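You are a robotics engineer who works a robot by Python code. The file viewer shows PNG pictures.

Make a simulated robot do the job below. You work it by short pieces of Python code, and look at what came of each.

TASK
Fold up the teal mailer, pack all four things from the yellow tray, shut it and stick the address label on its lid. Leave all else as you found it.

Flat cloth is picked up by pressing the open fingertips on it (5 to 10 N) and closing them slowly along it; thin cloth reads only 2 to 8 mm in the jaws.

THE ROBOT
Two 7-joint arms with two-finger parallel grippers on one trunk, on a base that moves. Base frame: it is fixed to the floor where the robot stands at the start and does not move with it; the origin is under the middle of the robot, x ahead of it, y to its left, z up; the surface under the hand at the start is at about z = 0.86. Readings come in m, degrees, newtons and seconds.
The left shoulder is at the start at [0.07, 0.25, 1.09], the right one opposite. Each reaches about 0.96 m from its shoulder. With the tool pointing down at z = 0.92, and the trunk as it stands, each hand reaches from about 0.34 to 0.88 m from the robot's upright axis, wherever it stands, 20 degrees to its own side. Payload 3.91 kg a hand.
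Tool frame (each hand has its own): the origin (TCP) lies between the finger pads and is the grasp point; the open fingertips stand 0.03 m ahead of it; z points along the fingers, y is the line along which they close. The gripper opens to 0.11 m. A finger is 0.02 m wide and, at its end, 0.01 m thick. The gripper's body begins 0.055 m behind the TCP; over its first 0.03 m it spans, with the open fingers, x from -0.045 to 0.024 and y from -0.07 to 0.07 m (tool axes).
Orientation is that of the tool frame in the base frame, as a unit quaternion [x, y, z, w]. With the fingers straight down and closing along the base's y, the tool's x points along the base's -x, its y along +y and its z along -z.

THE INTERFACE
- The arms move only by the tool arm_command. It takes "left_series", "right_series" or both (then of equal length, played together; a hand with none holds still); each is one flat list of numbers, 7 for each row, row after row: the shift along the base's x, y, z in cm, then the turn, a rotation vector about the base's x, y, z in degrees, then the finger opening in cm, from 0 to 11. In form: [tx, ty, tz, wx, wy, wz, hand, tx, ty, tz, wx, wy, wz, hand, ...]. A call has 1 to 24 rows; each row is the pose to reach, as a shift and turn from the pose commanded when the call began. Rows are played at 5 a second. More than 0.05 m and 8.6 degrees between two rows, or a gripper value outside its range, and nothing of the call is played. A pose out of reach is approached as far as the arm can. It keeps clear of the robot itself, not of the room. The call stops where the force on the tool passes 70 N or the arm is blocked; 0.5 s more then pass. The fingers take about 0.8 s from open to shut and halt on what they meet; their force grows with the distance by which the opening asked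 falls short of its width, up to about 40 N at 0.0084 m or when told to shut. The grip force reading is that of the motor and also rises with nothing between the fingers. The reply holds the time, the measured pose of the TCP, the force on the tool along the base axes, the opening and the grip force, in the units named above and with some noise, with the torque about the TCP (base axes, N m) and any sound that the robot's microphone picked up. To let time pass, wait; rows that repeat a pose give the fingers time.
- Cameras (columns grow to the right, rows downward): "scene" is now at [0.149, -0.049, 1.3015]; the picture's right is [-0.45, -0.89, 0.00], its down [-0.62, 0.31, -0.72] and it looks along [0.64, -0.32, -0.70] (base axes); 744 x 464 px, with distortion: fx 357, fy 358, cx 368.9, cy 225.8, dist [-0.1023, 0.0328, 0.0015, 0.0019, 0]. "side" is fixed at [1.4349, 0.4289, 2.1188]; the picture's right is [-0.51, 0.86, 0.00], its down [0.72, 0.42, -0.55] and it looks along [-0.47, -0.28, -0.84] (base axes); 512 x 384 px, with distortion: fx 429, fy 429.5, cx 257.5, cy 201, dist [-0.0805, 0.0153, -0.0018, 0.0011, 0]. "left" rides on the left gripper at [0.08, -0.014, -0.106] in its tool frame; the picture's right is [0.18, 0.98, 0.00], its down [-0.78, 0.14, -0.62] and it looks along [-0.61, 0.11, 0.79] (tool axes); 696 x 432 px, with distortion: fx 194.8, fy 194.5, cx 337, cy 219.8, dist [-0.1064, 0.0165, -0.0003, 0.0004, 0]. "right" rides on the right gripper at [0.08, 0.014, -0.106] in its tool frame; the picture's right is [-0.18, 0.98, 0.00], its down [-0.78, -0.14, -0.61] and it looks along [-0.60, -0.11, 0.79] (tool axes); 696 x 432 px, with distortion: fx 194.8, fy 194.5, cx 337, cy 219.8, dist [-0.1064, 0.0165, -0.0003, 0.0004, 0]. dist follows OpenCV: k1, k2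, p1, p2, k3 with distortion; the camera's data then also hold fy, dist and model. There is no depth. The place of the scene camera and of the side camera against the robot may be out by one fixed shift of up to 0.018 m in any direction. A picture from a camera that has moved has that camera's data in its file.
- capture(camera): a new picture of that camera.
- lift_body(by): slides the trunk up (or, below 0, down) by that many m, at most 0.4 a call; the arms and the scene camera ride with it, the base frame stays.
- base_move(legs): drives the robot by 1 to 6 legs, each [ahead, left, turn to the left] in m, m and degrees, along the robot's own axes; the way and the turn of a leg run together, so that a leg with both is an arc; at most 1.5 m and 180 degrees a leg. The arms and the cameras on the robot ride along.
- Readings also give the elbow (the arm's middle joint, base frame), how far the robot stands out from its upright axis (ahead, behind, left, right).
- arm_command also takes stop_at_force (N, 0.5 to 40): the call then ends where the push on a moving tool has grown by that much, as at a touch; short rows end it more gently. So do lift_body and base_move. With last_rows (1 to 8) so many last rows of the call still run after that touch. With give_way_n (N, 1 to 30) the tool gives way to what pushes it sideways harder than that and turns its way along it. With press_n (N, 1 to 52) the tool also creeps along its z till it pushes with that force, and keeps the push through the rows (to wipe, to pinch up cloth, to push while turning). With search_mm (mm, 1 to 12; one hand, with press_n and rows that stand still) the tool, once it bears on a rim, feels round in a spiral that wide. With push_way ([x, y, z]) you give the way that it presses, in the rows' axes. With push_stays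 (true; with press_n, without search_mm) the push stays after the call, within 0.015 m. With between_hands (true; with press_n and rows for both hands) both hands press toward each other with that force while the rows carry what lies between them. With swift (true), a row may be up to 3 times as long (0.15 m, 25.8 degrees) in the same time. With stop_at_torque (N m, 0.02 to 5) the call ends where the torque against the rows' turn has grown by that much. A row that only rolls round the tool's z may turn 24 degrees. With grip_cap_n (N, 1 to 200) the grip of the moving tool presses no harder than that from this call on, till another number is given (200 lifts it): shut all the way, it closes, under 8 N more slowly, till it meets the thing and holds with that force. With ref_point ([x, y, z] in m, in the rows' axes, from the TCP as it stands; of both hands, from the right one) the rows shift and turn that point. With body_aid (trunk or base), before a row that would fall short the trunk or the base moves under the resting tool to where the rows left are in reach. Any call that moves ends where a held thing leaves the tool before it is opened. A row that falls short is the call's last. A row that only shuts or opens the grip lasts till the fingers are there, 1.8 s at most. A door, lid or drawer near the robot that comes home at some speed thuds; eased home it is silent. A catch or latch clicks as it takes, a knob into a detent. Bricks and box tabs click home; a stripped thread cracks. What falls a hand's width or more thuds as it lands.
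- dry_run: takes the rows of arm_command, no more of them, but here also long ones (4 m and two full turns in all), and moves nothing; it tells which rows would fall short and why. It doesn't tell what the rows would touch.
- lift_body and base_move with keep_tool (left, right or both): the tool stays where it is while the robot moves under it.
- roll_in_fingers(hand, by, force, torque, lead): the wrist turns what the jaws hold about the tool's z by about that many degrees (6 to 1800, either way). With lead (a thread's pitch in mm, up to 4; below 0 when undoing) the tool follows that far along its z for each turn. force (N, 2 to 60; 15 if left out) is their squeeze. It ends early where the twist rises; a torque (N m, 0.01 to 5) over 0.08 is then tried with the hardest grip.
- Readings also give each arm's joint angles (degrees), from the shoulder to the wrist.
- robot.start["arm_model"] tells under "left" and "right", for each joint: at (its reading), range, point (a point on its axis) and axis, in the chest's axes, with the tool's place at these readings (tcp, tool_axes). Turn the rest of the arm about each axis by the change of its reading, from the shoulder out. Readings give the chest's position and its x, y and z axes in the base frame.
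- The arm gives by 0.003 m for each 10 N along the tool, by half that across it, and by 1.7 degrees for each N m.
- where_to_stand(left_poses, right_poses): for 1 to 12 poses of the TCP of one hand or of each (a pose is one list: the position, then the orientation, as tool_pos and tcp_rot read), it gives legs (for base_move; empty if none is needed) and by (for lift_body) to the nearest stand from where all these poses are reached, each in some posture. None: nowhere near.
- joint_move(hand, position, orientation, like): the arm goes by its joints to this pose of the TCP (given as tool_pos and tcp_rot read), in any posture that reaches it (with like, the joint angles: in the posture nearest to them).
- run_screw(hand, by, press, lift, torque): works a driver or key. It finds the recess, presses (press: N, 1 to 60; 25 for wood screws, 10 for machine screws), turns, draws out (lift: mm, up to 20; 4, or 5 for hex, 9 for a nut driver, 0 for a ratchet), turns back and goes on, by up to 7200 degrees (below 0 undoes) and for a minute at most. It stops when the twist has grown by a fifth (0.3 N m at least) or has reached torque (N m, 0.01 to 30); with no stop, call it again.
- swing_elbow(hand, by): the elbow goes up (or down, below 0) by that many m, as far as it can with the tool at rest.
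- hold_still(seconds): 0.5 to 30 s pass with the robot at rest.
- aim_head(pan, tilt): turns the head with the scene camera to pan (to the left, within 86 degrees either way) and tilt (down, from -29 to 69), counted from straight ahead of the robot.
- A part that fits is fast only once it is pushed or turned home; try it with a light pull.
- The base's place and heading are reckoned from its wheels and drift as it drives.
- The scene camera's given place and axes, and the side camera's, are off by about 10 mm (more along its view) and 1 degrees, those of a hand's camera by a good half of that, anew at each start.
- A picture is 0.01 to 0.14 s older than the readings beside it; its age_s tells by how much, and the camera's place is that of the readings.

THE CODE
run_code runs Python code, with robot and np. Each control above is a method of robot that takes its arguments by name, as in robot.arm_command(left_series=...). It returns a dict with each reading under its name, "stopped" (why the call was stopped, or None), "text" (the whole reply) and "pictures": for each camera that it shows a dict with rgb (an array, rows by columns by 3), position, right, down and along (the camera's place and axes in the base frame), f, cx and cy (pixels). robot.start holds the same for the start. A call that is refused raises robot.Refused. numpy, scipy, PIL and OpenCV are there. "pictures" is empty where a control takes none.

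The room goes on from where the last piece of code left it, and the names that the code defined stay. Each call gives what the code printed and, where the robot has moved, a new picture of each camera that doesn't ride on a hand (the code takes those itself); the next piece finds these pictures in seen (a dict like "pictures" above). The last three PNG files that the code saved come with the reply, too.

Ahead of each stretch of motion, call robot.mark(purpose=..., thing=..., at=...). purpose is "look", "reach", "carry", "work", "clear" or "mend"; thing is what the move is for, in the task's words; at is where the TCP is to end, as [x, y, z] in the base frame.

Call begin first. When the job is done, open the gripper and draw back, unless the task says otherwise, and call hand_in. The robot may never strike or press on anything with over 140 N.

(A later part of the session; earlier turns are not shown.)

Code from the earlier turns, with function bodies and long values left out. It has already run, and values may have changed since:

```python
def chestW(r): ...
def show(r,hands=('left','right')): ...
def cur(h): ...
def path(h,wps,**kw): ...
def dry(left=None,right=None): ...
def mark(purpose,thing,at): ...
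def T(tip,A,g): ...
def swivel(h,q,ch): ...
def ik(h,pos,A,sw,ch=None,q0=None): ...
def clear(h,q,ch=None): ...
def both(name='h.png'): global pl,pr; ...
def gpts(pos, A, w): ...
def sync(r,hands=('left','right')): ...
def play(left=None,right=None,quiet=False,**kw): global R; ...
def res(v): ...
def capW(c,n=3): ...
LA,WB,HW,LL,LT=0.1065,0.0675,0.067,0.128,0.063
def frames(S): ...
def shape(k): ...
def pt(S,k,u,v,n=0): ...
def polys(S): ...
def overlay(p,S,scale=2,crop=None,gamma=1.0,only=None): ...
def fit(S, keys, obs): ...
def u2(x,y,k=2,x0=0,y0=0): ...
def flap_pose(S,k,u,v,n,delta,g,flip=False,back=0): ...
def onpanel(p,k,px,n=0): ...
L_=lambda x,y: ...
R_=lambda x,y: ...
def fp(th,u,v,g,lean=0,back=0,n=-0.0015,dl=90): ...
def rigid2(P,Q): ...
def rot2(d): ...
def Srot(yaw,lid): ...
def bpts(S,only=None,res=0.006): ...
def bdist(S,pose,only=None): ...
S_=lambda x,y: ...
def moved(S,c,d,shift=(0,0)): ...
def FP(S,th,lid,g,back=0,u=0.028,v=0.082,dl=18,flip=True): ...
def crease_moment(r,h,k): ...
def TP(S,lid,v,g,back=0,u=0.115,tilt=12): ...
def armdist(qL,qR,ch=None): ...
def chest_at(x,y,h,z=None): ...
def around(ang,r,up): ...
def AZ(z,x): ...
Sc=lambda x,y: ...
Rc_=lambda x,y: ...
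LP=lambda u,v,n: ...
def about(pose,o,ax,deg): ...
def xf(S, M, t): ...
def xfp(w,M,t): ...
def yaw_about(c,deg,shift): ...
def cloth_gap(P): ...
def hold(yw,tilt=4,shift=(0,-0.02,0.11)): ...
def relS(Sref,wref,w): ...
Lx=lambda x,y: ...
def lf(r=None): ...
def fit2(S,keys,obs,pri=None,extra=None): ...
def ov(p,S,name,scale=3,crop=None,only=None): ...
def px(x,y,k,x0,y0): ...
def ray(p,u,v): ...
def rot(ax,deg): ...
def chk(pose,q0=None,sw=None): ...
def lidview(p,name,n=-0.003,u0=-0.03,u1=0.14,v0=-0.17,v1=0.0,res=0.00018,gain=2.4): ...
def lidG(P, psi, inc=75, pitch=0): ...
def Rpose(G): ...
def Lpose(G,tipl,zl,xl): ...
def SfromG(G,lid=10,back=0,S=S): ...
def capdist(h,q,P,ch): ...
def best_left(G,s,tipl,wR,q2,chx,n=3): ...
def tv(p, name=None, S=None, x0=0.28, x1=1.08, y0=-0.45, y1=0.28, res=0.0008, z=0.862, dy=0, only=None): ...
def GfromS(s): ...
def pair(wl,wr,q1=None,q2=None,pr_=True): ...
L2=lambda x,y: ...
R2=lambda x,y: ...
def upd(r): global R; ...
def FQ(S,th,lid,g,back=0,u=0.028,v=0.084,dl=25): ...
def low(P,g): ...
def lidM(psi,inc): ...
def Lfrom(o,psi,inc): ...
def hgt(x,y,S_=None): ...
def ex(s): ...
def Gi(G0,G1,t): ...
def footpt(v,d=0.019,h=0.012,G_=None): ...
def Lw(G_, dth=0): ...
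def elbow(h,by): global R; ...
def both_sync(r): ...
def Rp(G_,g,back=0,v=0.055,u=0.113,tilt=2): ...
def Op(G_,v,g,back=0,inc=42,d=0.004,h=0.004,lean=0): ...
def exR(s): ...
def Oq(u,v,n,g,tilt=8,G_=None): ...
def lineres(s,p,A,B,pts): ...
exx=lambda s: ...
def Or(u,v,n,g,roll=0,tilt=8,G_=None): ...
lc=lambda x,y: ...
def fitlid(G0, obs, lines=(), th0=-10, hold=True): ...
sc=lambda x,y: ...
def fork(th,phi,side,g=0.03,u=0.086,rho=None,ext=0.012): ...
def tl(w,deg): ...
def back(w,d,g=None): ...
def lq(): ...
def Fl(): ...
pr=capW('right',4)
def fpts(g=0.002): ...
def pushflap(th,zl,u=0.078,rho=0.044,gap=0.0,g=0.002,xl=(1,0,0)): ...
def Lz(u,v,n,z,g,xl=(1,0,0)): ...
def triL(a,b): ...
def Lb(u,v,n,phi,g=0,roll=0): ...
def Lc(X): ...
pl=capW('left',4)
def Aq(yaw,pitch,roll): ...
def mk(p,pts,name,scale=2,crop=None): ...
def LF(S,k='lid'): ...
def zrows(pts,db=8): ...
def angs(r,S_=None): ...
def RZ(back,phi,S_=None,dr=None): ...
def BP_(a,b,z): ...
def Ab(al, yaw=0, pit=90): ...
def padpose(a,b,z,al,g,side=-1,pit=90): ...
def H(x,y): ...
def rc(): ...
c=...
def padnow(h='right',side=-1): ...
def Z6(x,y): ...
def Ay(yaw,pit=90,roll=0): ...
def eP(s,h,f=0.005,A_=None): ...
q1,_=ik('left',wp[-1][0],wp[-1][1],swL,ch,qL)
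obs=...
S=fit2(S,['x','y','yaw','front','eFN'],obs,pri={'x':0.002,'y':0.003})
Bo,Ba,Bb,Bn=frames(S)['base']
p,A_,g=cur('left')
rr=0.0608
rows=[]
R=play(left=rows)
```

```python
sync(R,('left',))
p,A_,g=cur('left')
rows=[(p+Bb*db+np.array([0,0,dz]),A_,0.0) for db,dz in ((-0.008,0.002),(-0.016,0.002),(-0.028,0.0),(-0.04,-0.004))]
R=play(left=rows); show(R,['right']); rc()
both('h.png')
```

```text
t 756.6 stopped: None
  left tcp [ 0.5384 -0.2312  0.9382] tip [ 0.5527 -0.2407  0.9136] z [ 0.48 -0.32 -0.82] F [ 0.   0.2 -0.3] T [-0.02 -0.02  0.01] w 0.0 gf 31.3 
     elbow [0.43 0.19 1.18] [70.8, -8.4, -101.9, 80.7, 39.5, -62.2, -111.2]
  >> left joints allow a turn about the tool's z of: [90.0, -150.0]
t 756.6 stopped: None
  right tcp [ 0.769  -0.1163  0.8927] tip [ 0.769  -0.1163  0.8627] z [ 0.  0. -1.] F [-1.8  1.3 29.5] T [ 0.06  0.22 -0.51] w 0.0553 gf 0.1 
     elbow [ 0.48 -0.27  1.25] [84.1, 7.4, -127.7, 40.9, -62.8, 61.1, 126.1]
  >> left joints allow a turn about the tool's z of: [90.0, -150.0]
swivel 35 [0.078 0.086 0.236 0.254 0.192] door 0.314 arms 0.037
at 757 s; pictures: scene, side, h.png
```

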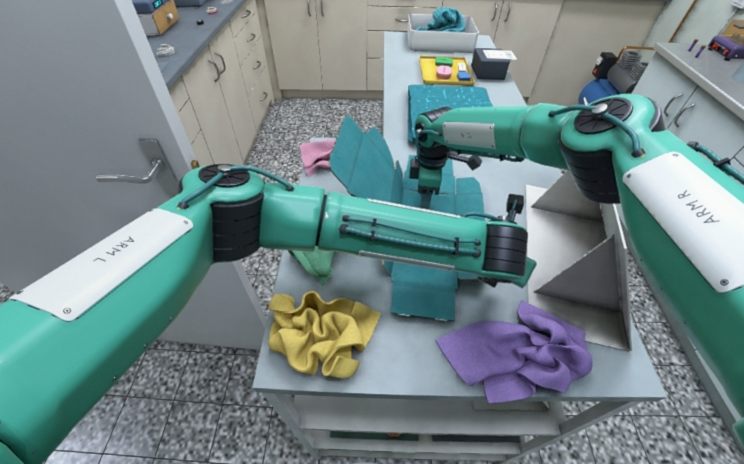

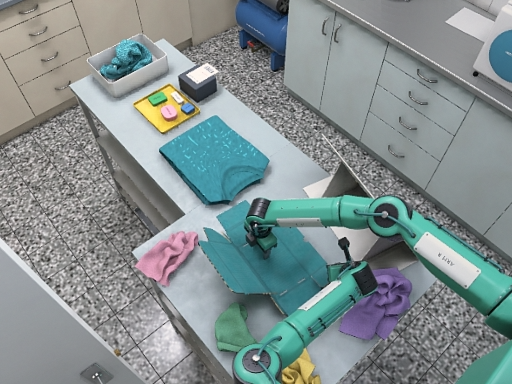

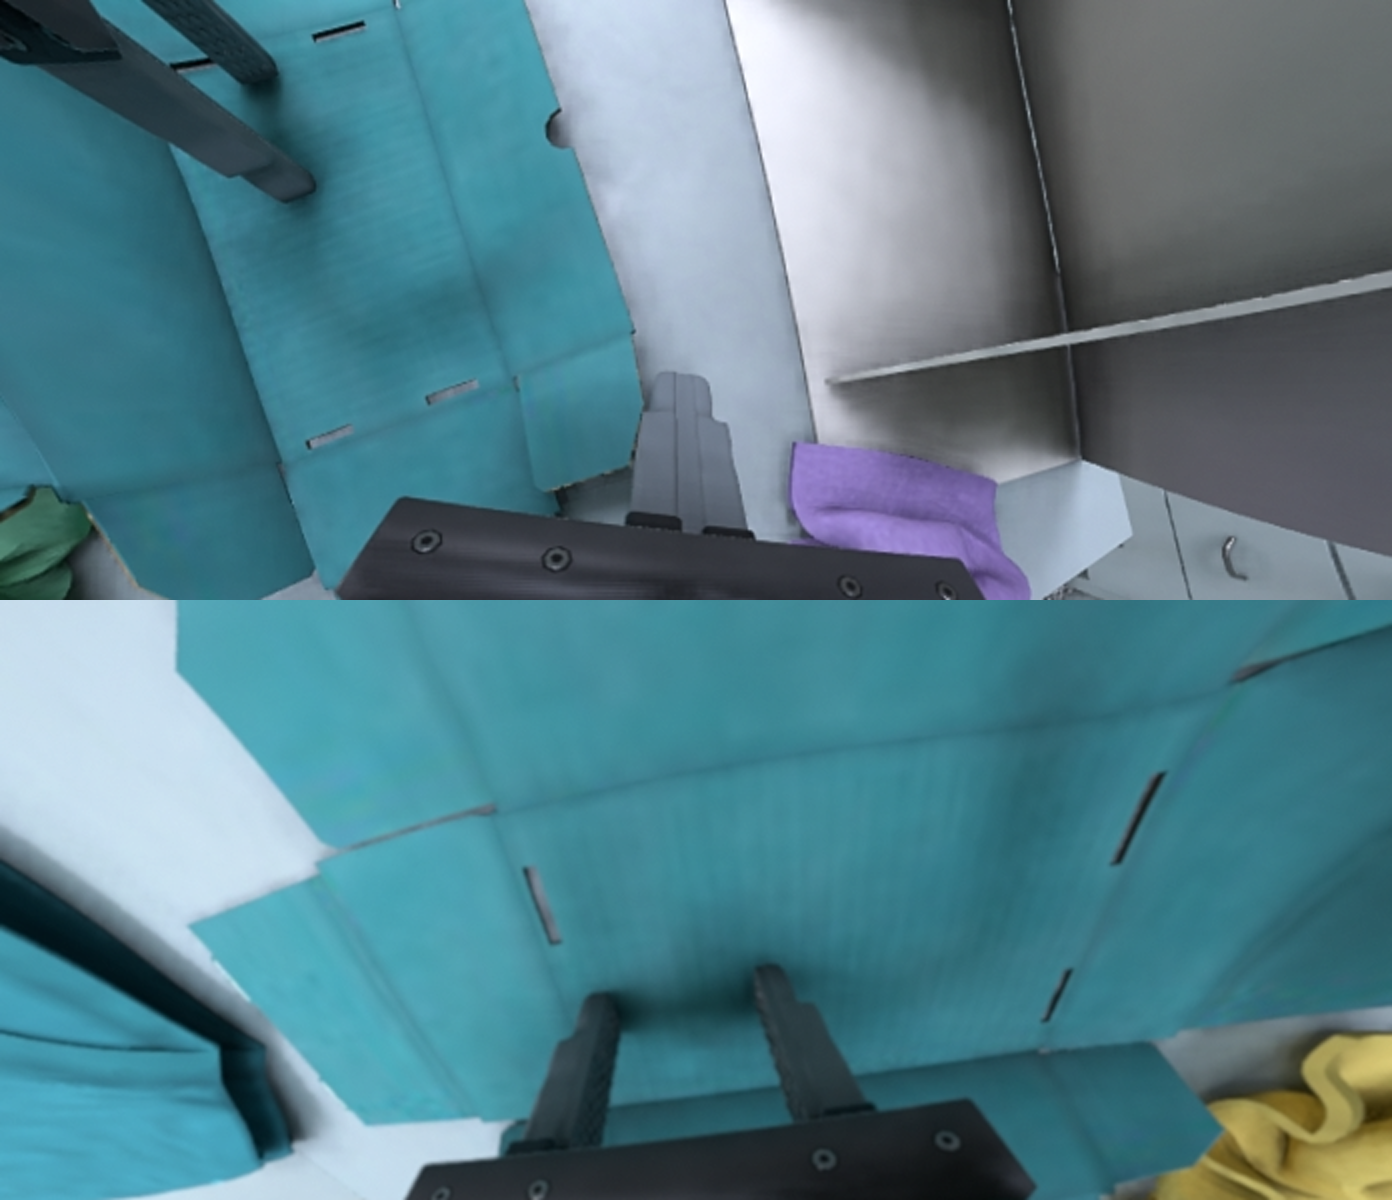

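```python
obs=[(pr,'base',(LA,-WB,0.0),H(495,810),1),(pr,'base',(-LA,-WB,0.0),H(1233,680),1),(pr,'base',(-LA,WB,0.0),H(1044,1051),1),
 (pl,'base',(-LA,WB,0.0),H(280,464),1),(pl,'base',(-LA,-WB,0.0),H(514,378),1),(pl,'front',(0.068,-0.1045,0.0),H(634,331),2),(pl,'front',(0.068,-0.011,0.0),H(574,150),1),
 (pl,'eFN',(0.063,0.007,0.0),H(547,490),1),(pr,'eFF',(0.063,0.049,0.0),H(175,670),1)]
S=fit2(S,['x','y','yaw','front','eFN'],obs,pri={'x':0.002,'y':0.003})
Bo,Ba,Bb,Bn=frames(S)['base']
wr=cur('right'); ch=chestW(R); qL=np.array(R['left_joint angles']); qR=np.array(R['right_joint angles']); swL=swivel('left',qL,ch); swR=swivel('right',qR,ch)
def wallpush(th,s=0.0,a=-0.078,yw=-8,pit=42,dn=0.006):
    # left face of the shut fingers on the wall's edge (th<75) or just under it
    t=np.radians(th); b=-WB-0.068*np.cos(t); z=0.8612+0.068*np.sin(t)
    return T(BP_(a,b-0.0105+s,max(z-dn,0.8612+0.01*np.cos(np.radians(pit)))),Ay(yw,pit),0.0)
for th in (12,30,50,70,90):
    w=wallpush(th,pit=45 if th<20 else 38); s=dict(S); s['front']=th
    print(th,w[0].round(3),bdist(s,w,only=['eFN'])[0],bdist(s,w,only=['sideN','innN'])[0],gpts(*w)[gpts(*w)[:,0]<0.52][:,2].min().round(3),end=' '); pair(w,wr)
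```

```text
{'x': 0.7091, 'y': -0.1182, 'yaw': -6.2761, 'front': 10.6313, 'eFN': 16.0497}
res [-2.1  0.5  3.7 -0.5 -2.7  1.2 -2.8  0.8 -2.8  0.6 -1.8 -3.2 -1.5 -1.1
 -0.   1.   2.1 -1.7 -0.3  0.7]
12 [ 0.595 -0.248  0.891] 0.007 0.037 0.898 [  65.  -17. -106.   61.   24.  -62.  -92.] 0.0 [  82.    6. -128.   37.  -62.   61.  123.] 0.0 arm 0.06 g 0.11 door 0.375 board 0.07
30 [ 0.594 -0.24   0.908] 0.006 0.045 0.906 [  65.  -15. -107.   67.   15.  -65.  -87.] 0.0 [  82.    6. -128.   37.  -62.   61.  123.] 0.0 arm 0.05 g 0.113 door 0.361 board 0.07
50 [ 0.595 -0.225  0.926] 0.008 0.058 0.924 [  67.  -12. -105.   72.   16.  -67.  -87.] 0.0 [  82.    6. -128.   37.  -62.   61.  123.] 0.0 arm 0.029 g 0.109 door 0.342 board 0.07
70 [ 0.598 -0.205  0.938] 0.009 0.057 0.936 [  68.   -9. -104.   76.   16.  -68.  -88.] 0.0 [  82.    6. -128.   37.  -62.   61.  123.] 0.0 arm 0.015 g 0.091 door 0.322 board 0.07
90 [ 0.6   -0.181  0.942] 0.008 0.058 0.94 [  68.   -5. -104.   80.   16.  -69.  -88.] 0.0 [  82.    6. -128.   37.  -62.   61.  123.] 0.0 arm 0.011 g 0.074 door 0.305 board 0.07
at 757 s; pictures: none, as the robot has not moved
```

```python
def wallpush(th,s=0.0,a=-0.075,yw=-3,pit=32,r=0.068,low=0.012):
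    # lowest corner of the fingers' left face: 'low' under the wall's edge while th<80, else on the wall's face at radius r
    t=np.radians(th); b=-WB-r*np.cos(t)-0.0015*np.sin(t); z=max(0.8612+r*np.sin(t)-low,0.8615)
    return T(BP_(a,b-0.0105+s,z+0.01*np.cos(np.radians(pit))),Ay(yw,pit),0.0)
app=[T(BP_(-0.12,-0.16,0.905),Ay(-17,50),0.0),wallpush(11,-0.012,yw=-6,pit=45)]
rows=[wallpush(11,-0.003,yw=-6,pit=45),wallpush(11,0.003,yw=-6,pit=45)]+[wallpush(th,0.003,yw=yw,pit=pit) for th,yw,pit in ((15,-6,45),(22,-5,43),(30,-4,40),(39,-3,37),(48,-3,34),(57,-3,32),(66,-3,30),(75,-3,30))]+[wallpush(84,0.001,pit=30,r=0.064,low=0.008),wallpush(93,0,pit=30,r=0.057,low=0.0)]
for w in rows[::2]+rows[-1:]: pair(w,wr)
dry(left=path('left',app)+rows)
```

```text
[  65.  -19. -106.   59.   25.  -63.  -91.] 0.0 [  82.    6. -128.   37.  -62.   61.  123.] 0.0 arm 0.062 g 0.111 door 0.385 board 0.07
[  65.  -18. -106.   61.   25.  -64.  -91.] 0.0 [  82.    6. -128.   37.  -62.   61.  123.] 0.0 arm 0.055 g 0.108 door 0.376 board 0.07
[  66.  -17. -106.   65.   19.  -68.  -86.] 0.0 [  82.    6. -128.   37.  -62.   61.  123.] 0.0 arm 0.045 g 0.113 door 0.369 board 0.07
[  66.  -14. -107.   69.   12.  -71.  -82.] 0.0 [  82.    6. -128.   37.  -62.   61.  123.] 0.0 arm 0.037 g 0.107 door 0.357 board 0.07
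[  66.  -11. -107.   74.    7.  -73.  -80.] 0.0 [  82.    6. -128.   37.  -62.   61.  123.] 0.0 arm 0.031 g 0.092 door 0.341 board 0.07
[  66.   -9. -106.   77.    6.  -74.  -80.] 0.0 [  82.    6. -128.   37.  -62.   61.  123.] 0.0 arm 0.026 g 0.078 door 0.325 board 0.07
[  66.   -7. -106.   79.    6.  -74.  -80.] 0.0 [  82.    6. -128.   37.  -62.   61.  123.] 0.0 arm 0.025 g 0.073 door 0.318 board 0.07
every row is in reach
at 757 s; pictures: scene, side
```

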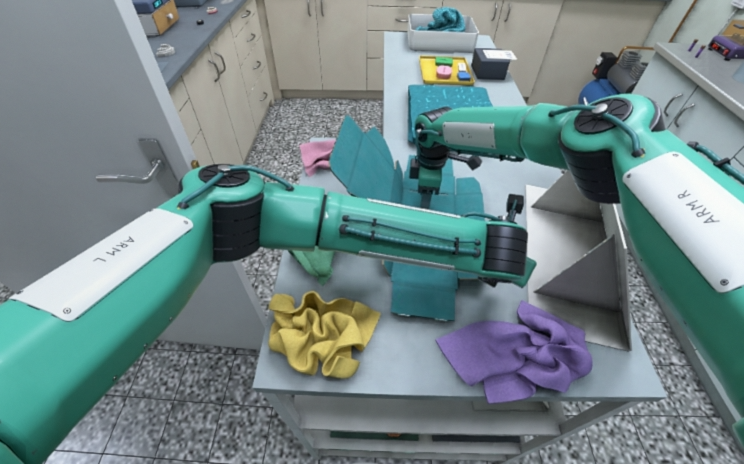

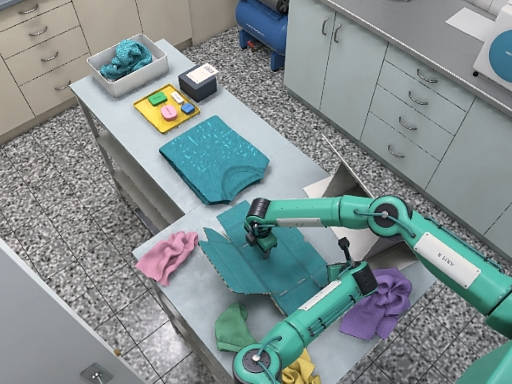

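```python
q1,_=ik('left',app[-1][0],app[-1][1],swL,ch,qL); c=clear('left',q1)[0]; print(c); assert c.min()>0.02
mark('work','teal mailer',rows[-1][0])
R=play(left=path('left',app)+rows[:7]); show(R,['right']); rc()
both('h.png')
```

```text
[0.376 0.085 0.068 0.02  0.104]
Traceback (most recent call last):
  File "code317", line 1, in <module>
    q1,_=ik('left',app[-1][0],app[-1][1],swL,ch,qL); c=clear('left',q1)[0]; print(c); assert c.min()>0.02
                                                                                             ^^^^^^^^^^^^
AssertionError
at 757 s; pictures: none, as the robot has not moved
```

```python
mark('work','teal mailer',rows[-1][0])
R=play(left=path('left',app)+rows[:7]); show(R,['right']); rc()
both('h.png')
```

```text
t 759.4 stopped: None
  left tcp [ 0.5962 -0.229   0.9265] tip [ 0.6207 -0.2328  0.9096] z [ 0.82 -0.13 -0.56] F [ 1.6 -5.   0.1] T [-0.07  0.01 -0.07] w 0.0 gf 31.6 
     elbow [0.41 0.15 1.15] [65.7, -14.5, -106.1, 69.8, 11.9, -72.2, -81.7]
  >> left joints allow a turn about the tool's z of: [110.0, -120.0]
t 759.4 stopped: None
  right tcp [ 0.7689 -0.1164  0.8927] tip [ 0.769  -0.1164  0.8627] z [ 0.  0. -1.] F [-2.   3.6 29.7] T [ 0.12  0.19 -0.49] w 0.0553 gf 0.1 
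     elbow [ 0.47 -0.27  1.25] [84.1, 7.4, -127.7, 41.0, -62.8, 61.0, 126.1]
  >> left joints allow a turn about the tool's z of: [110.0, -120.0]
swivel 35 [0.077 0.085 0.235 0.254 0.192] door 0.358 arms 0.047
at 759 s; pictures: scene, side, h.png
```

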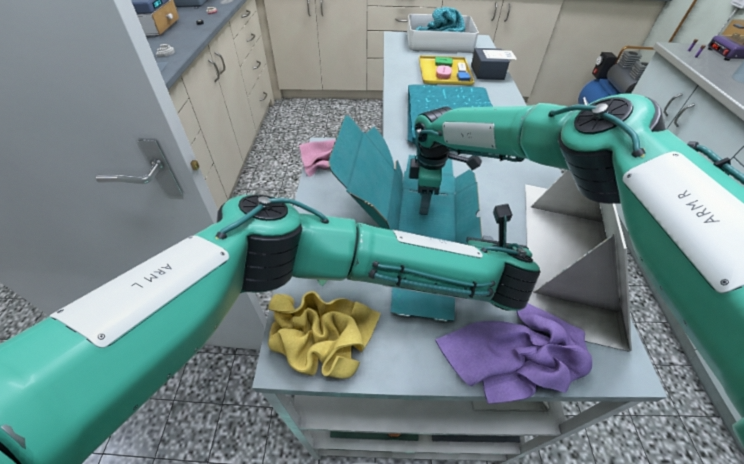

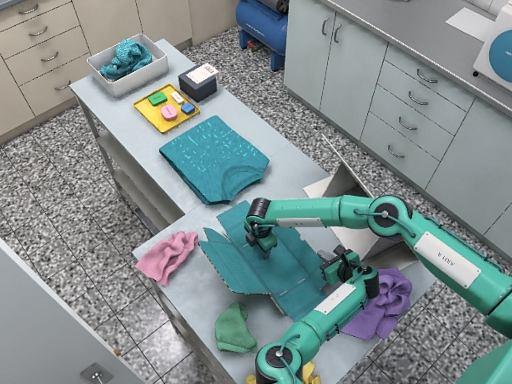

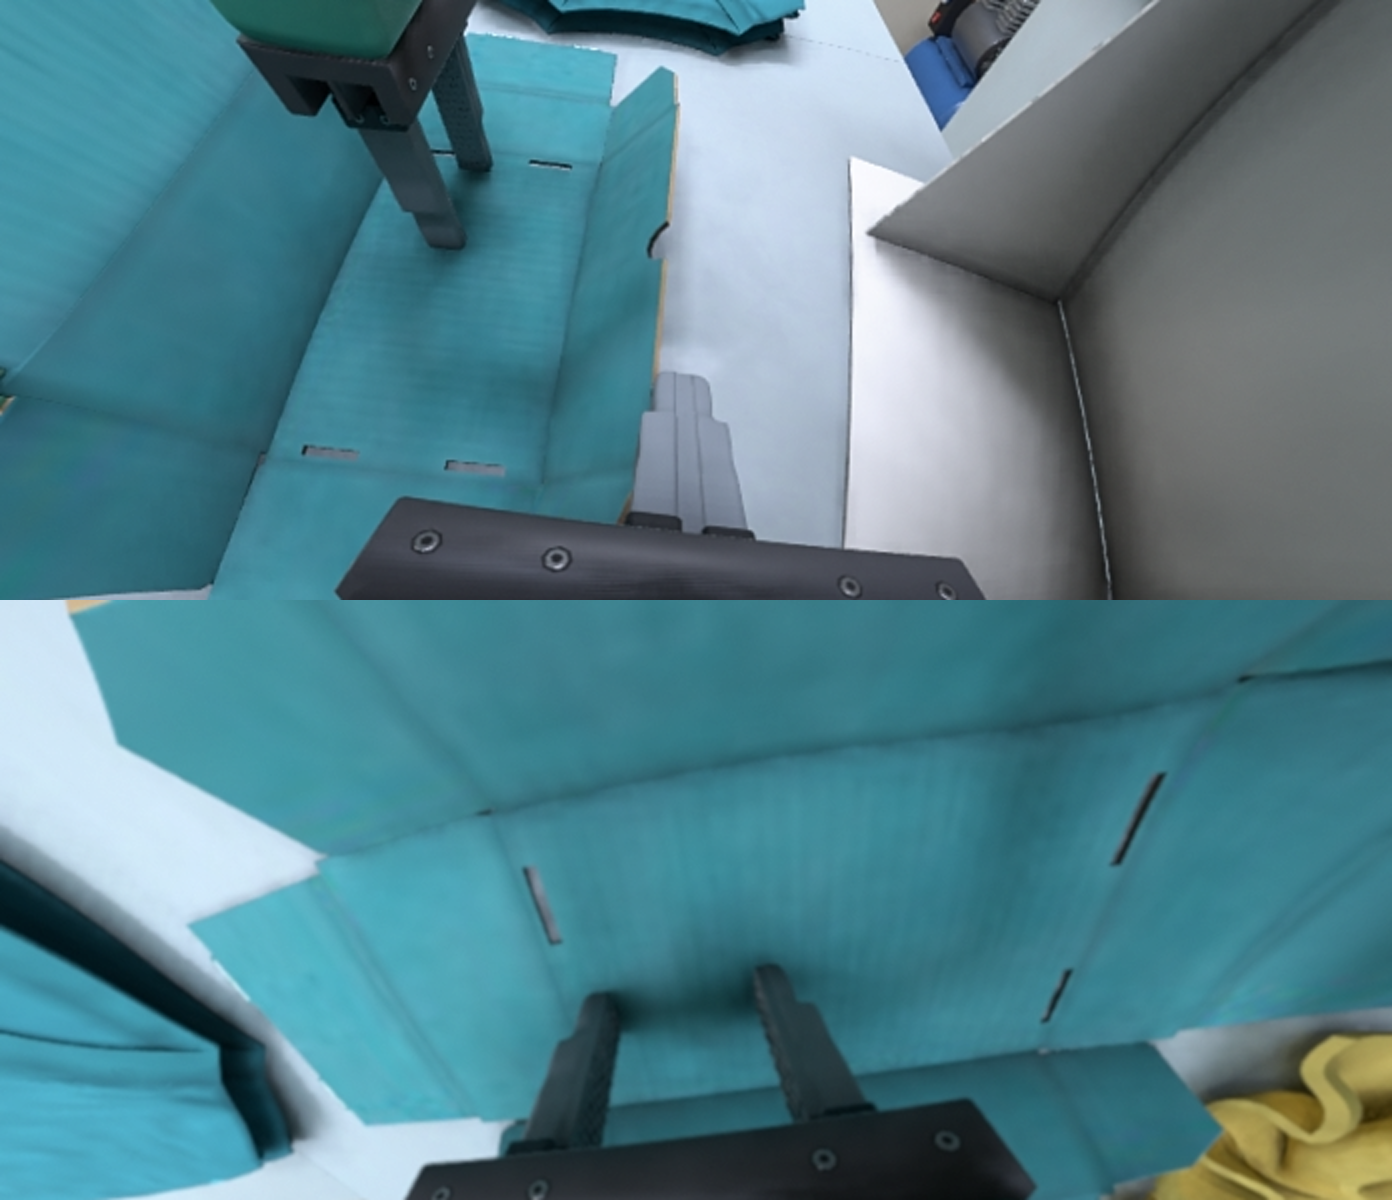

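```python
rows2=rows[7:]+[wallpush(th,0.002,pit=pit,r=0.055,low=0.0) for th,pit in ((102,30),(111,31),(119,32),(126,33),(132,34))]
mark('work','teal mailer',rows2[-1][0])
R=play(left=rows2); show(R,['right']); rc()
both('h.png')
```

```text
t 761.8 stopped: None
  left tcp [ 0.6029 -0.1485  0.9289] tip [ 0.6276 -0.1523  0.9123] z [ 0.82 -0.13 -0.55] F [-2.4 -2.6  1.1] T [-0.08  0.02 -0.07] w 0.0 gf 31.0 
     elbow [0.43 0.23 1.16] [68.2, -3.3, -107.6, 82.3, 10.3, -73.1, -79.2]
  >> left joints allow a turn about the tool's z of: [130.0, -170.0]
t 761.8 stopped: None
  right tcp [ 0.7686 -0.1164  0.8928] tip [ 0.7686 -0.1165  0.8628] z [ 0. -0. -1.] F [-3.3  1.2 29.2] T [ 0.08  0.18 -0.34] w 0.0549 gf 0.1 
     elbow [ 0.48 -0.27  1.25] [83.9, 7.4, -127.7, 40.6, -62.8, 61.2, 125.6]
  >> left joints allow a turn about the tool's z of: [130.0, -170.0]
swivel 35 [0.078 0.087 0.235 0.254 0.192] door 0.296 arms 0.047
at 762 s; pictures: scene, side, h.png
```

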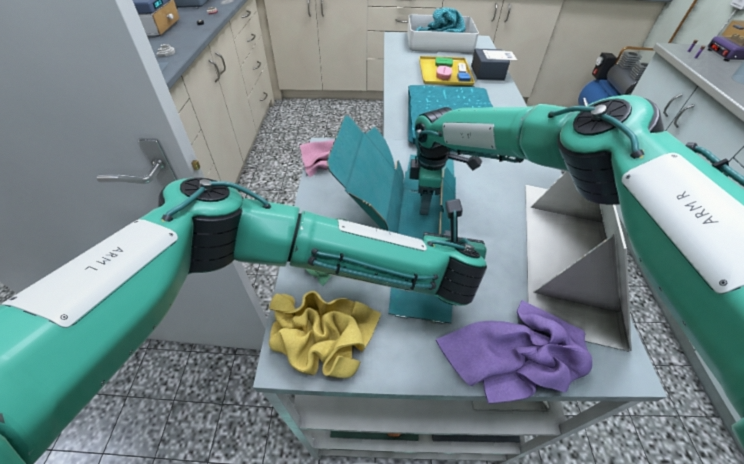

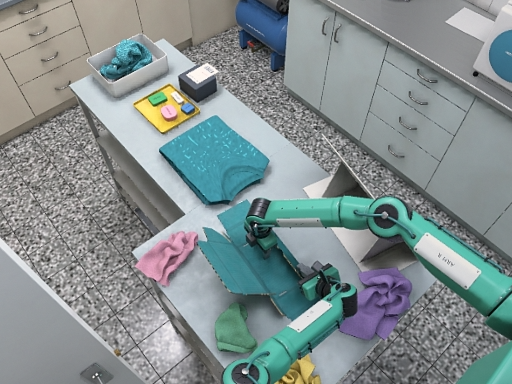

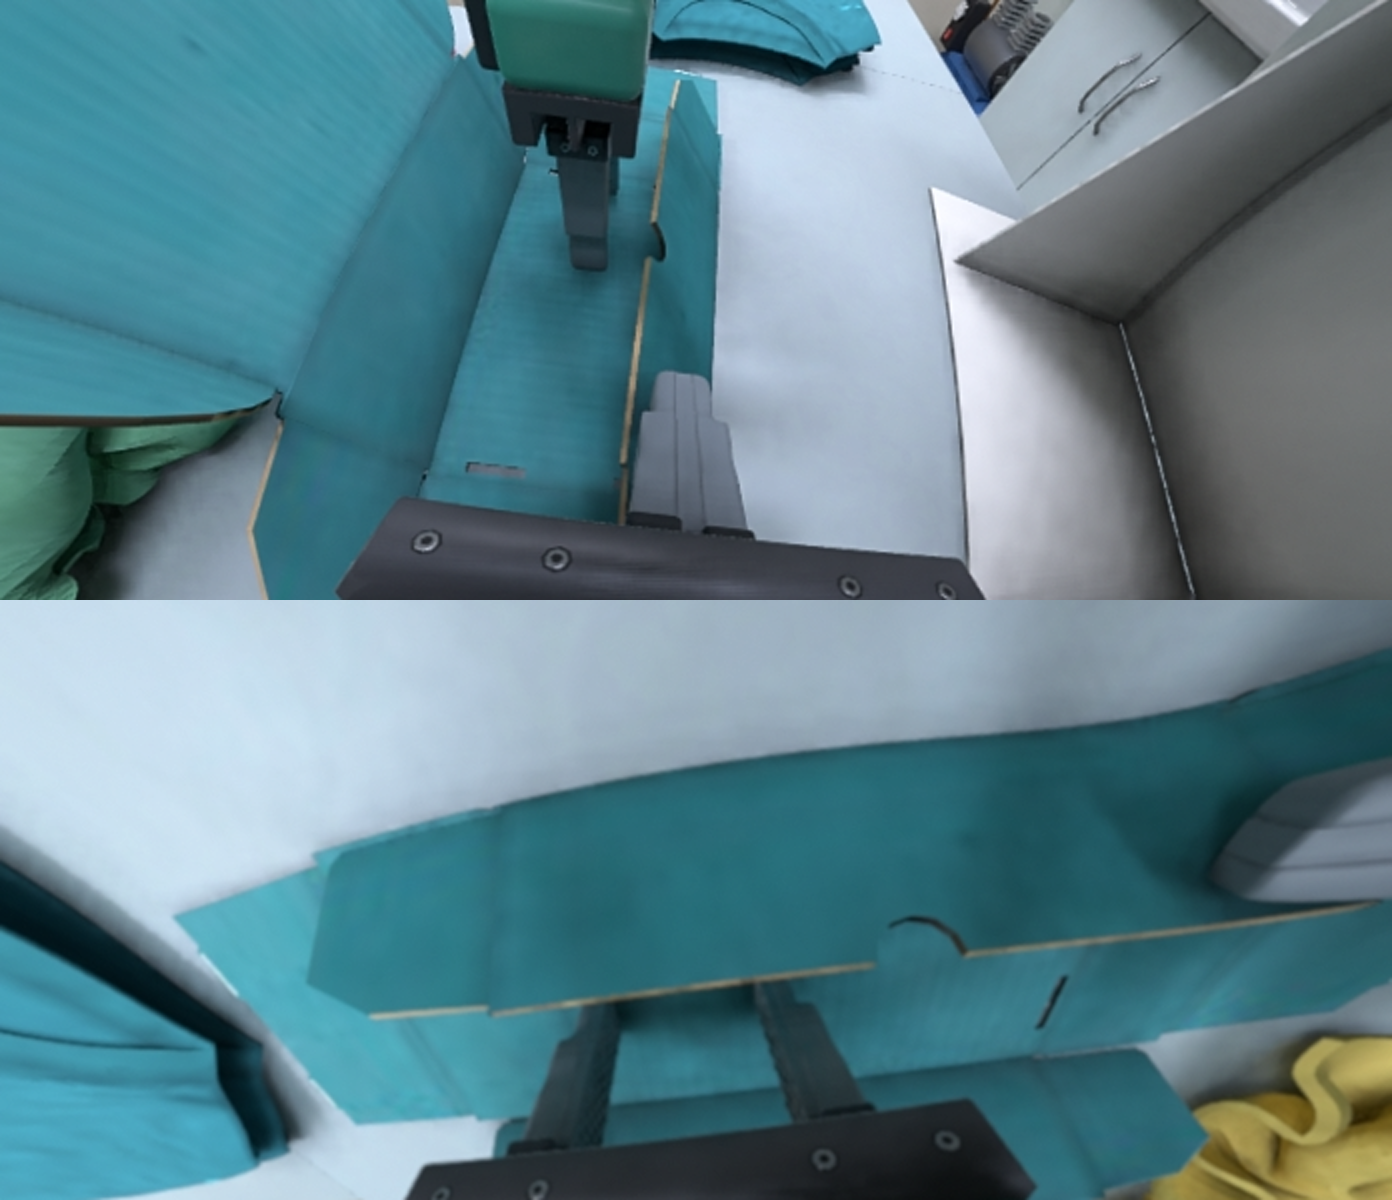

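```python
rows3=[wallpush(th,0.002,pit=pit,r=0.053,low=0.0) for th,pit in ((138,35),(144,36),(150,37))]
R=play(left=rows3,stop_at_force=7); show(R,['right']); rc()
both('h.png')
obs=[(pr,'base',(LA,-WB,0.0),H(495,808),1)]
```

```text
t 763.1 stopped: stopped in row 3 (left hand): the force on the tool changed by as much as was asked; the commanded pose now lies on the row's line, as far along as the tool got
  left tcp [ 0.6054 -0.1444  0.9254] tip [ 0.6295 -0.148   0.908 ] z [ 0.81 -0.12 -0.58] F [ 0.4 -1.6  4.7] T [-0.   -0.13 -0.04] w 0.0 gf 31.0 
     elbow [0.43 0.23 1.15] [68.2, -2.9, -107.3, 82.1, 12.1, -72.6, -80.6]
  >> left joints allow a turn about the tool's z of: [120.0, -170.0]
  >> stopped in row 3 (left hand): the force on the tool changed by as much as was asked; the commanded pose now lies on the row's line, as far along as the tool got
t 763.1 stopped: stopped in row 3 (left hand): the force on the tool changed by as much as was asked; the commanded pose now lies on the row's line, as far along as the tool got
  right tcp [ 0.7686 -0.1164  0.8928] tip [ 0.7686 -0.1165  0.8628] z [ 0. -0. -1.] F [-3.2  2.2 29.8] T [ 0.05  0.18 -0.36] w 0.0549 gf 0.2 
     elbow [ 0.48 -0.27  1.25] [83.9, 7.4, -127.7, 40.7, -62.8, 61.1, 125.7]
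  >> left joints allow a turn about the tool's z of: [120.0, -170.0]
  >> stopped in row 3 (left hand): the force on the tool changed by as much as was asked; the commanded pose now lies on the row's line, as far along as the tool got
swivel 35 [0.078 0.087 0.235 0.254 0.192] door 0.294 arms 0.047
at 763 s; pictures: scene, side, h.png
```

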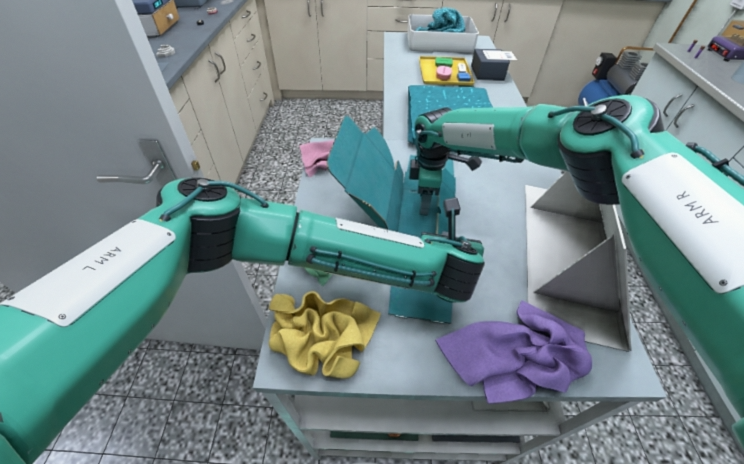

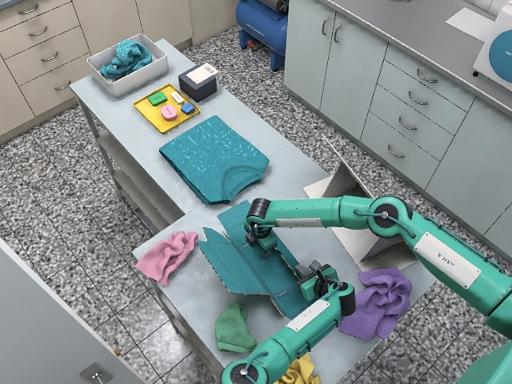

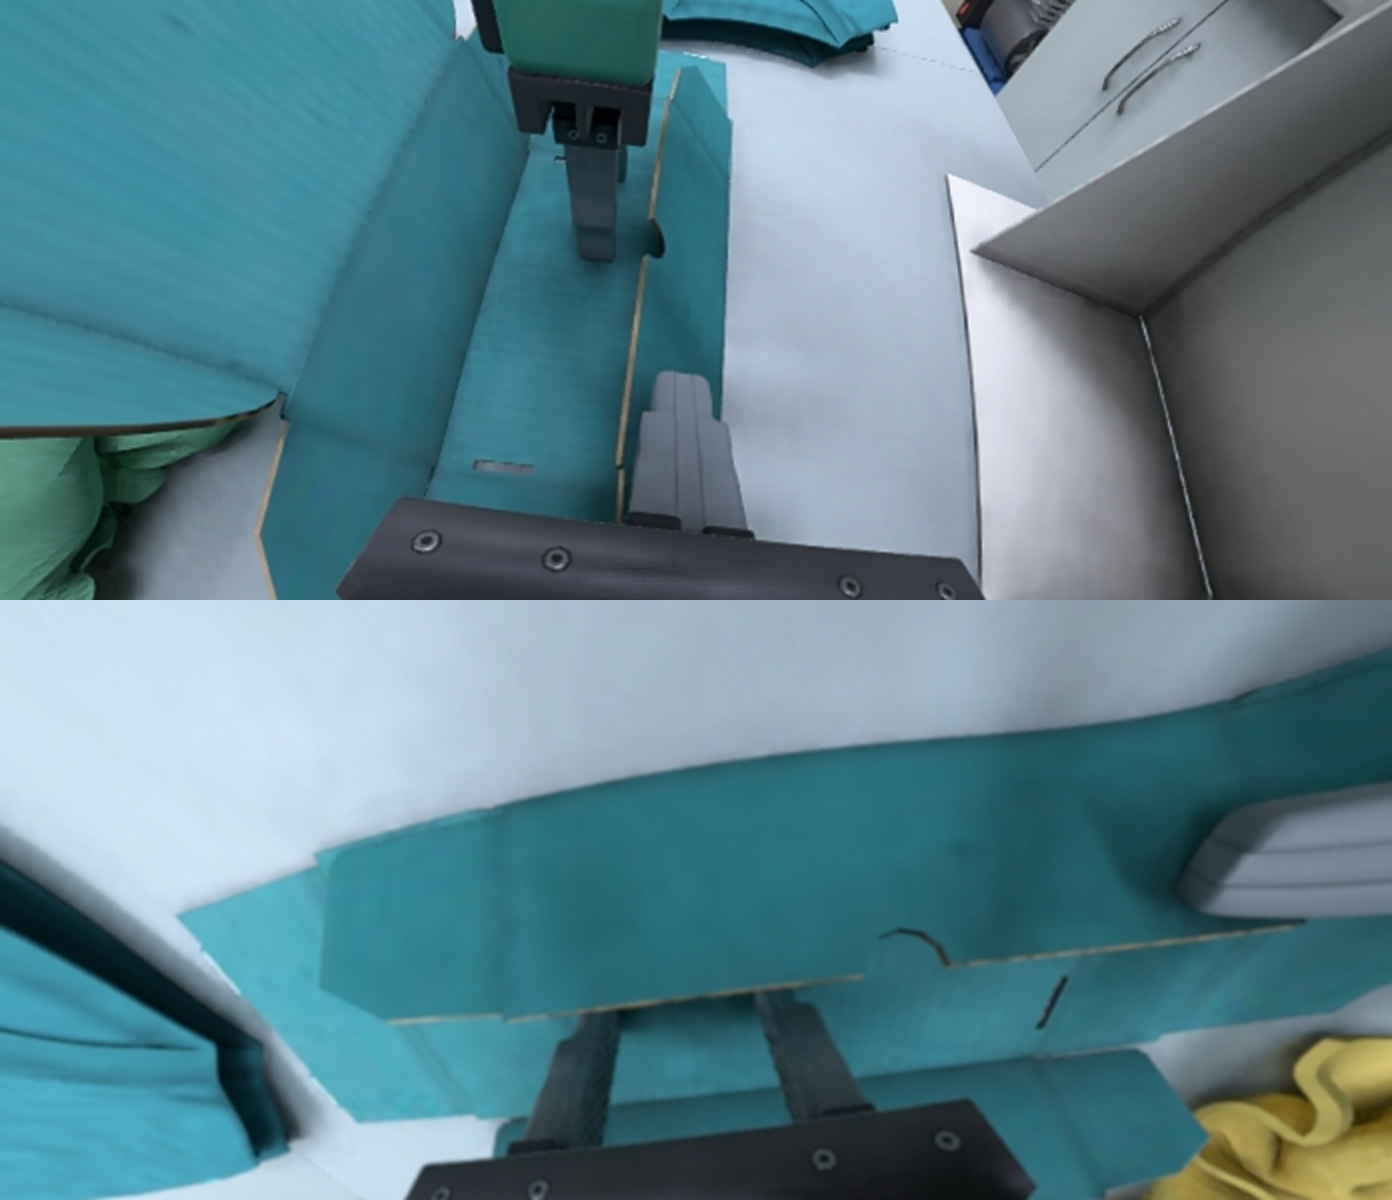

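```python
sync(R,('left',))
p0=cur('left')
rows4=[p0]*8+[wallpush(th,0.0,pit=pit,r=0.056,low=0.0,a=a) for th,pit,a in ((125,35,-0.075),(110,34,-0.075),(95,34,-0.076),(80,34,-0.08),(68,35,-0.088),(58,37,-0.10))]
R=play(left=rows4); rc()
both('h.png'); ps=capW('scene',2)
```

```text
t 766.3 stopped: None
  left tcp [ 0.5751 -0.2118  0.933 ] tip [ 0.5986 -0.2157  0.9147] z [ 0.78 -0.13 -0.61] F [0.  0.9 0.6] T [0.01 0.04 0.01] w 0.0 gf 31.0 
     elbow [0.42 0.17 1.15] [66.7, -11.4, -105.4, 76.9, 15.0, -75.5, -82.3]
  >> left joints allow a turn about the tool's z of: [110.0, -130.0]
swivel 35 [0.078 0.086 0.236 0.254 0.192] door 0.337 arms 0.043
at 766 s; pictures: scene, side, h.png
```

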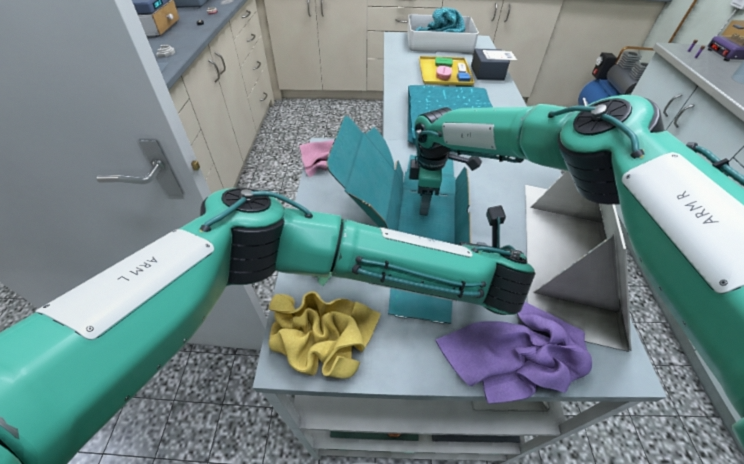

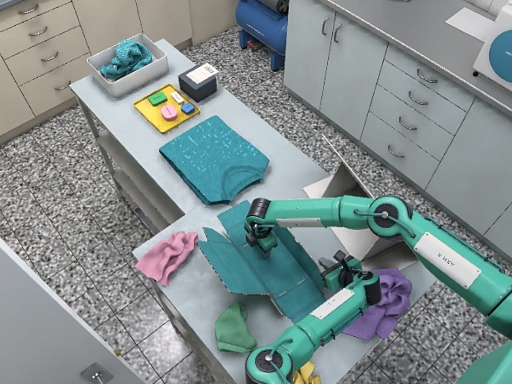

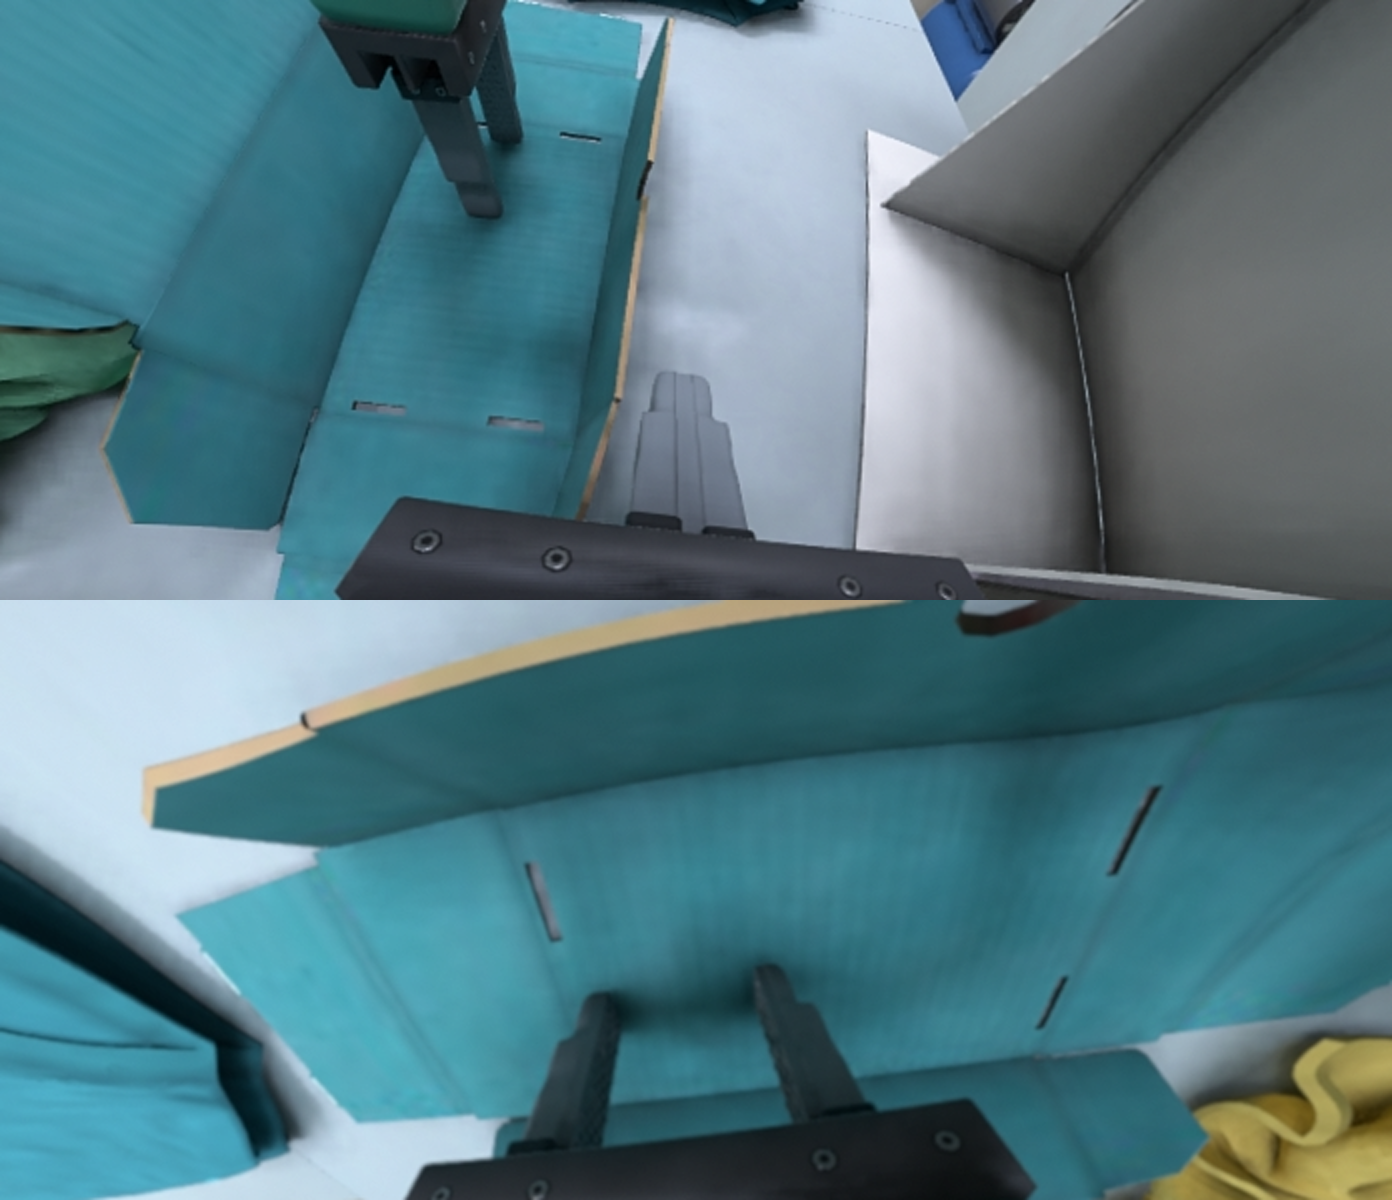

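```python
obs=[(pr,'base',(LA,-WB,0.0),H(497,809),1),(pr,'base',(-LA,WB,0.0),H(1036,1058),1),(pr,'sideF',(0.069,-WB,0.0),H(315,853),1),
 (pl,'base',(-LA,WB,0.0),H(316,412),1),(pl,'sideN',(0.069,WB,0.0),H(277,552),1),(pl,'front',(0.068,-0.1045,-0.001),H(619,399),2),(pl,'front',(0.068,-0.011,-0.001),H(646,200),1),
 (pr,'front',(0.068,0.1045,-0.001),H(308,720),1),(pl,'back',(0.067,-0.1045,0),H(136,345),1),(pl,'eBN',(0.063,0.047,0),H(131,521),1),(pl,'eBN',(0.04,0.06,0),H(105,448),1)]
S.update(front=75)
S=fit2(S,['x','y','yaw','front','back','eBN'],obs,pri={'x':0.002,'y':0.003})
S['eFN']=4
Bo,Ba,Bb,Bn=frames(S)['base']
ov(pl,S,'a.png',2); ov(ps,S,'b.png',4,(320,90,560,340))
```

```text
{'x': 0.7081, 'y': -0.1165, 'yaw': -6.6176, 'front': 73.549, 'back': 76.8309, 'eBN': -8.7857}
res [ 0.6 -1.   1.  -1.1  1.5  2.2 -2.5  0.8 -1.3  0.7 -3.7 -3.2 -2.7 -4.
 -5.4 -2.5  0.8  1.4 -2.   3.6 -0.7  6.5 -0.5  0.6]
at 766 s; pictures: a.png, b.png
```

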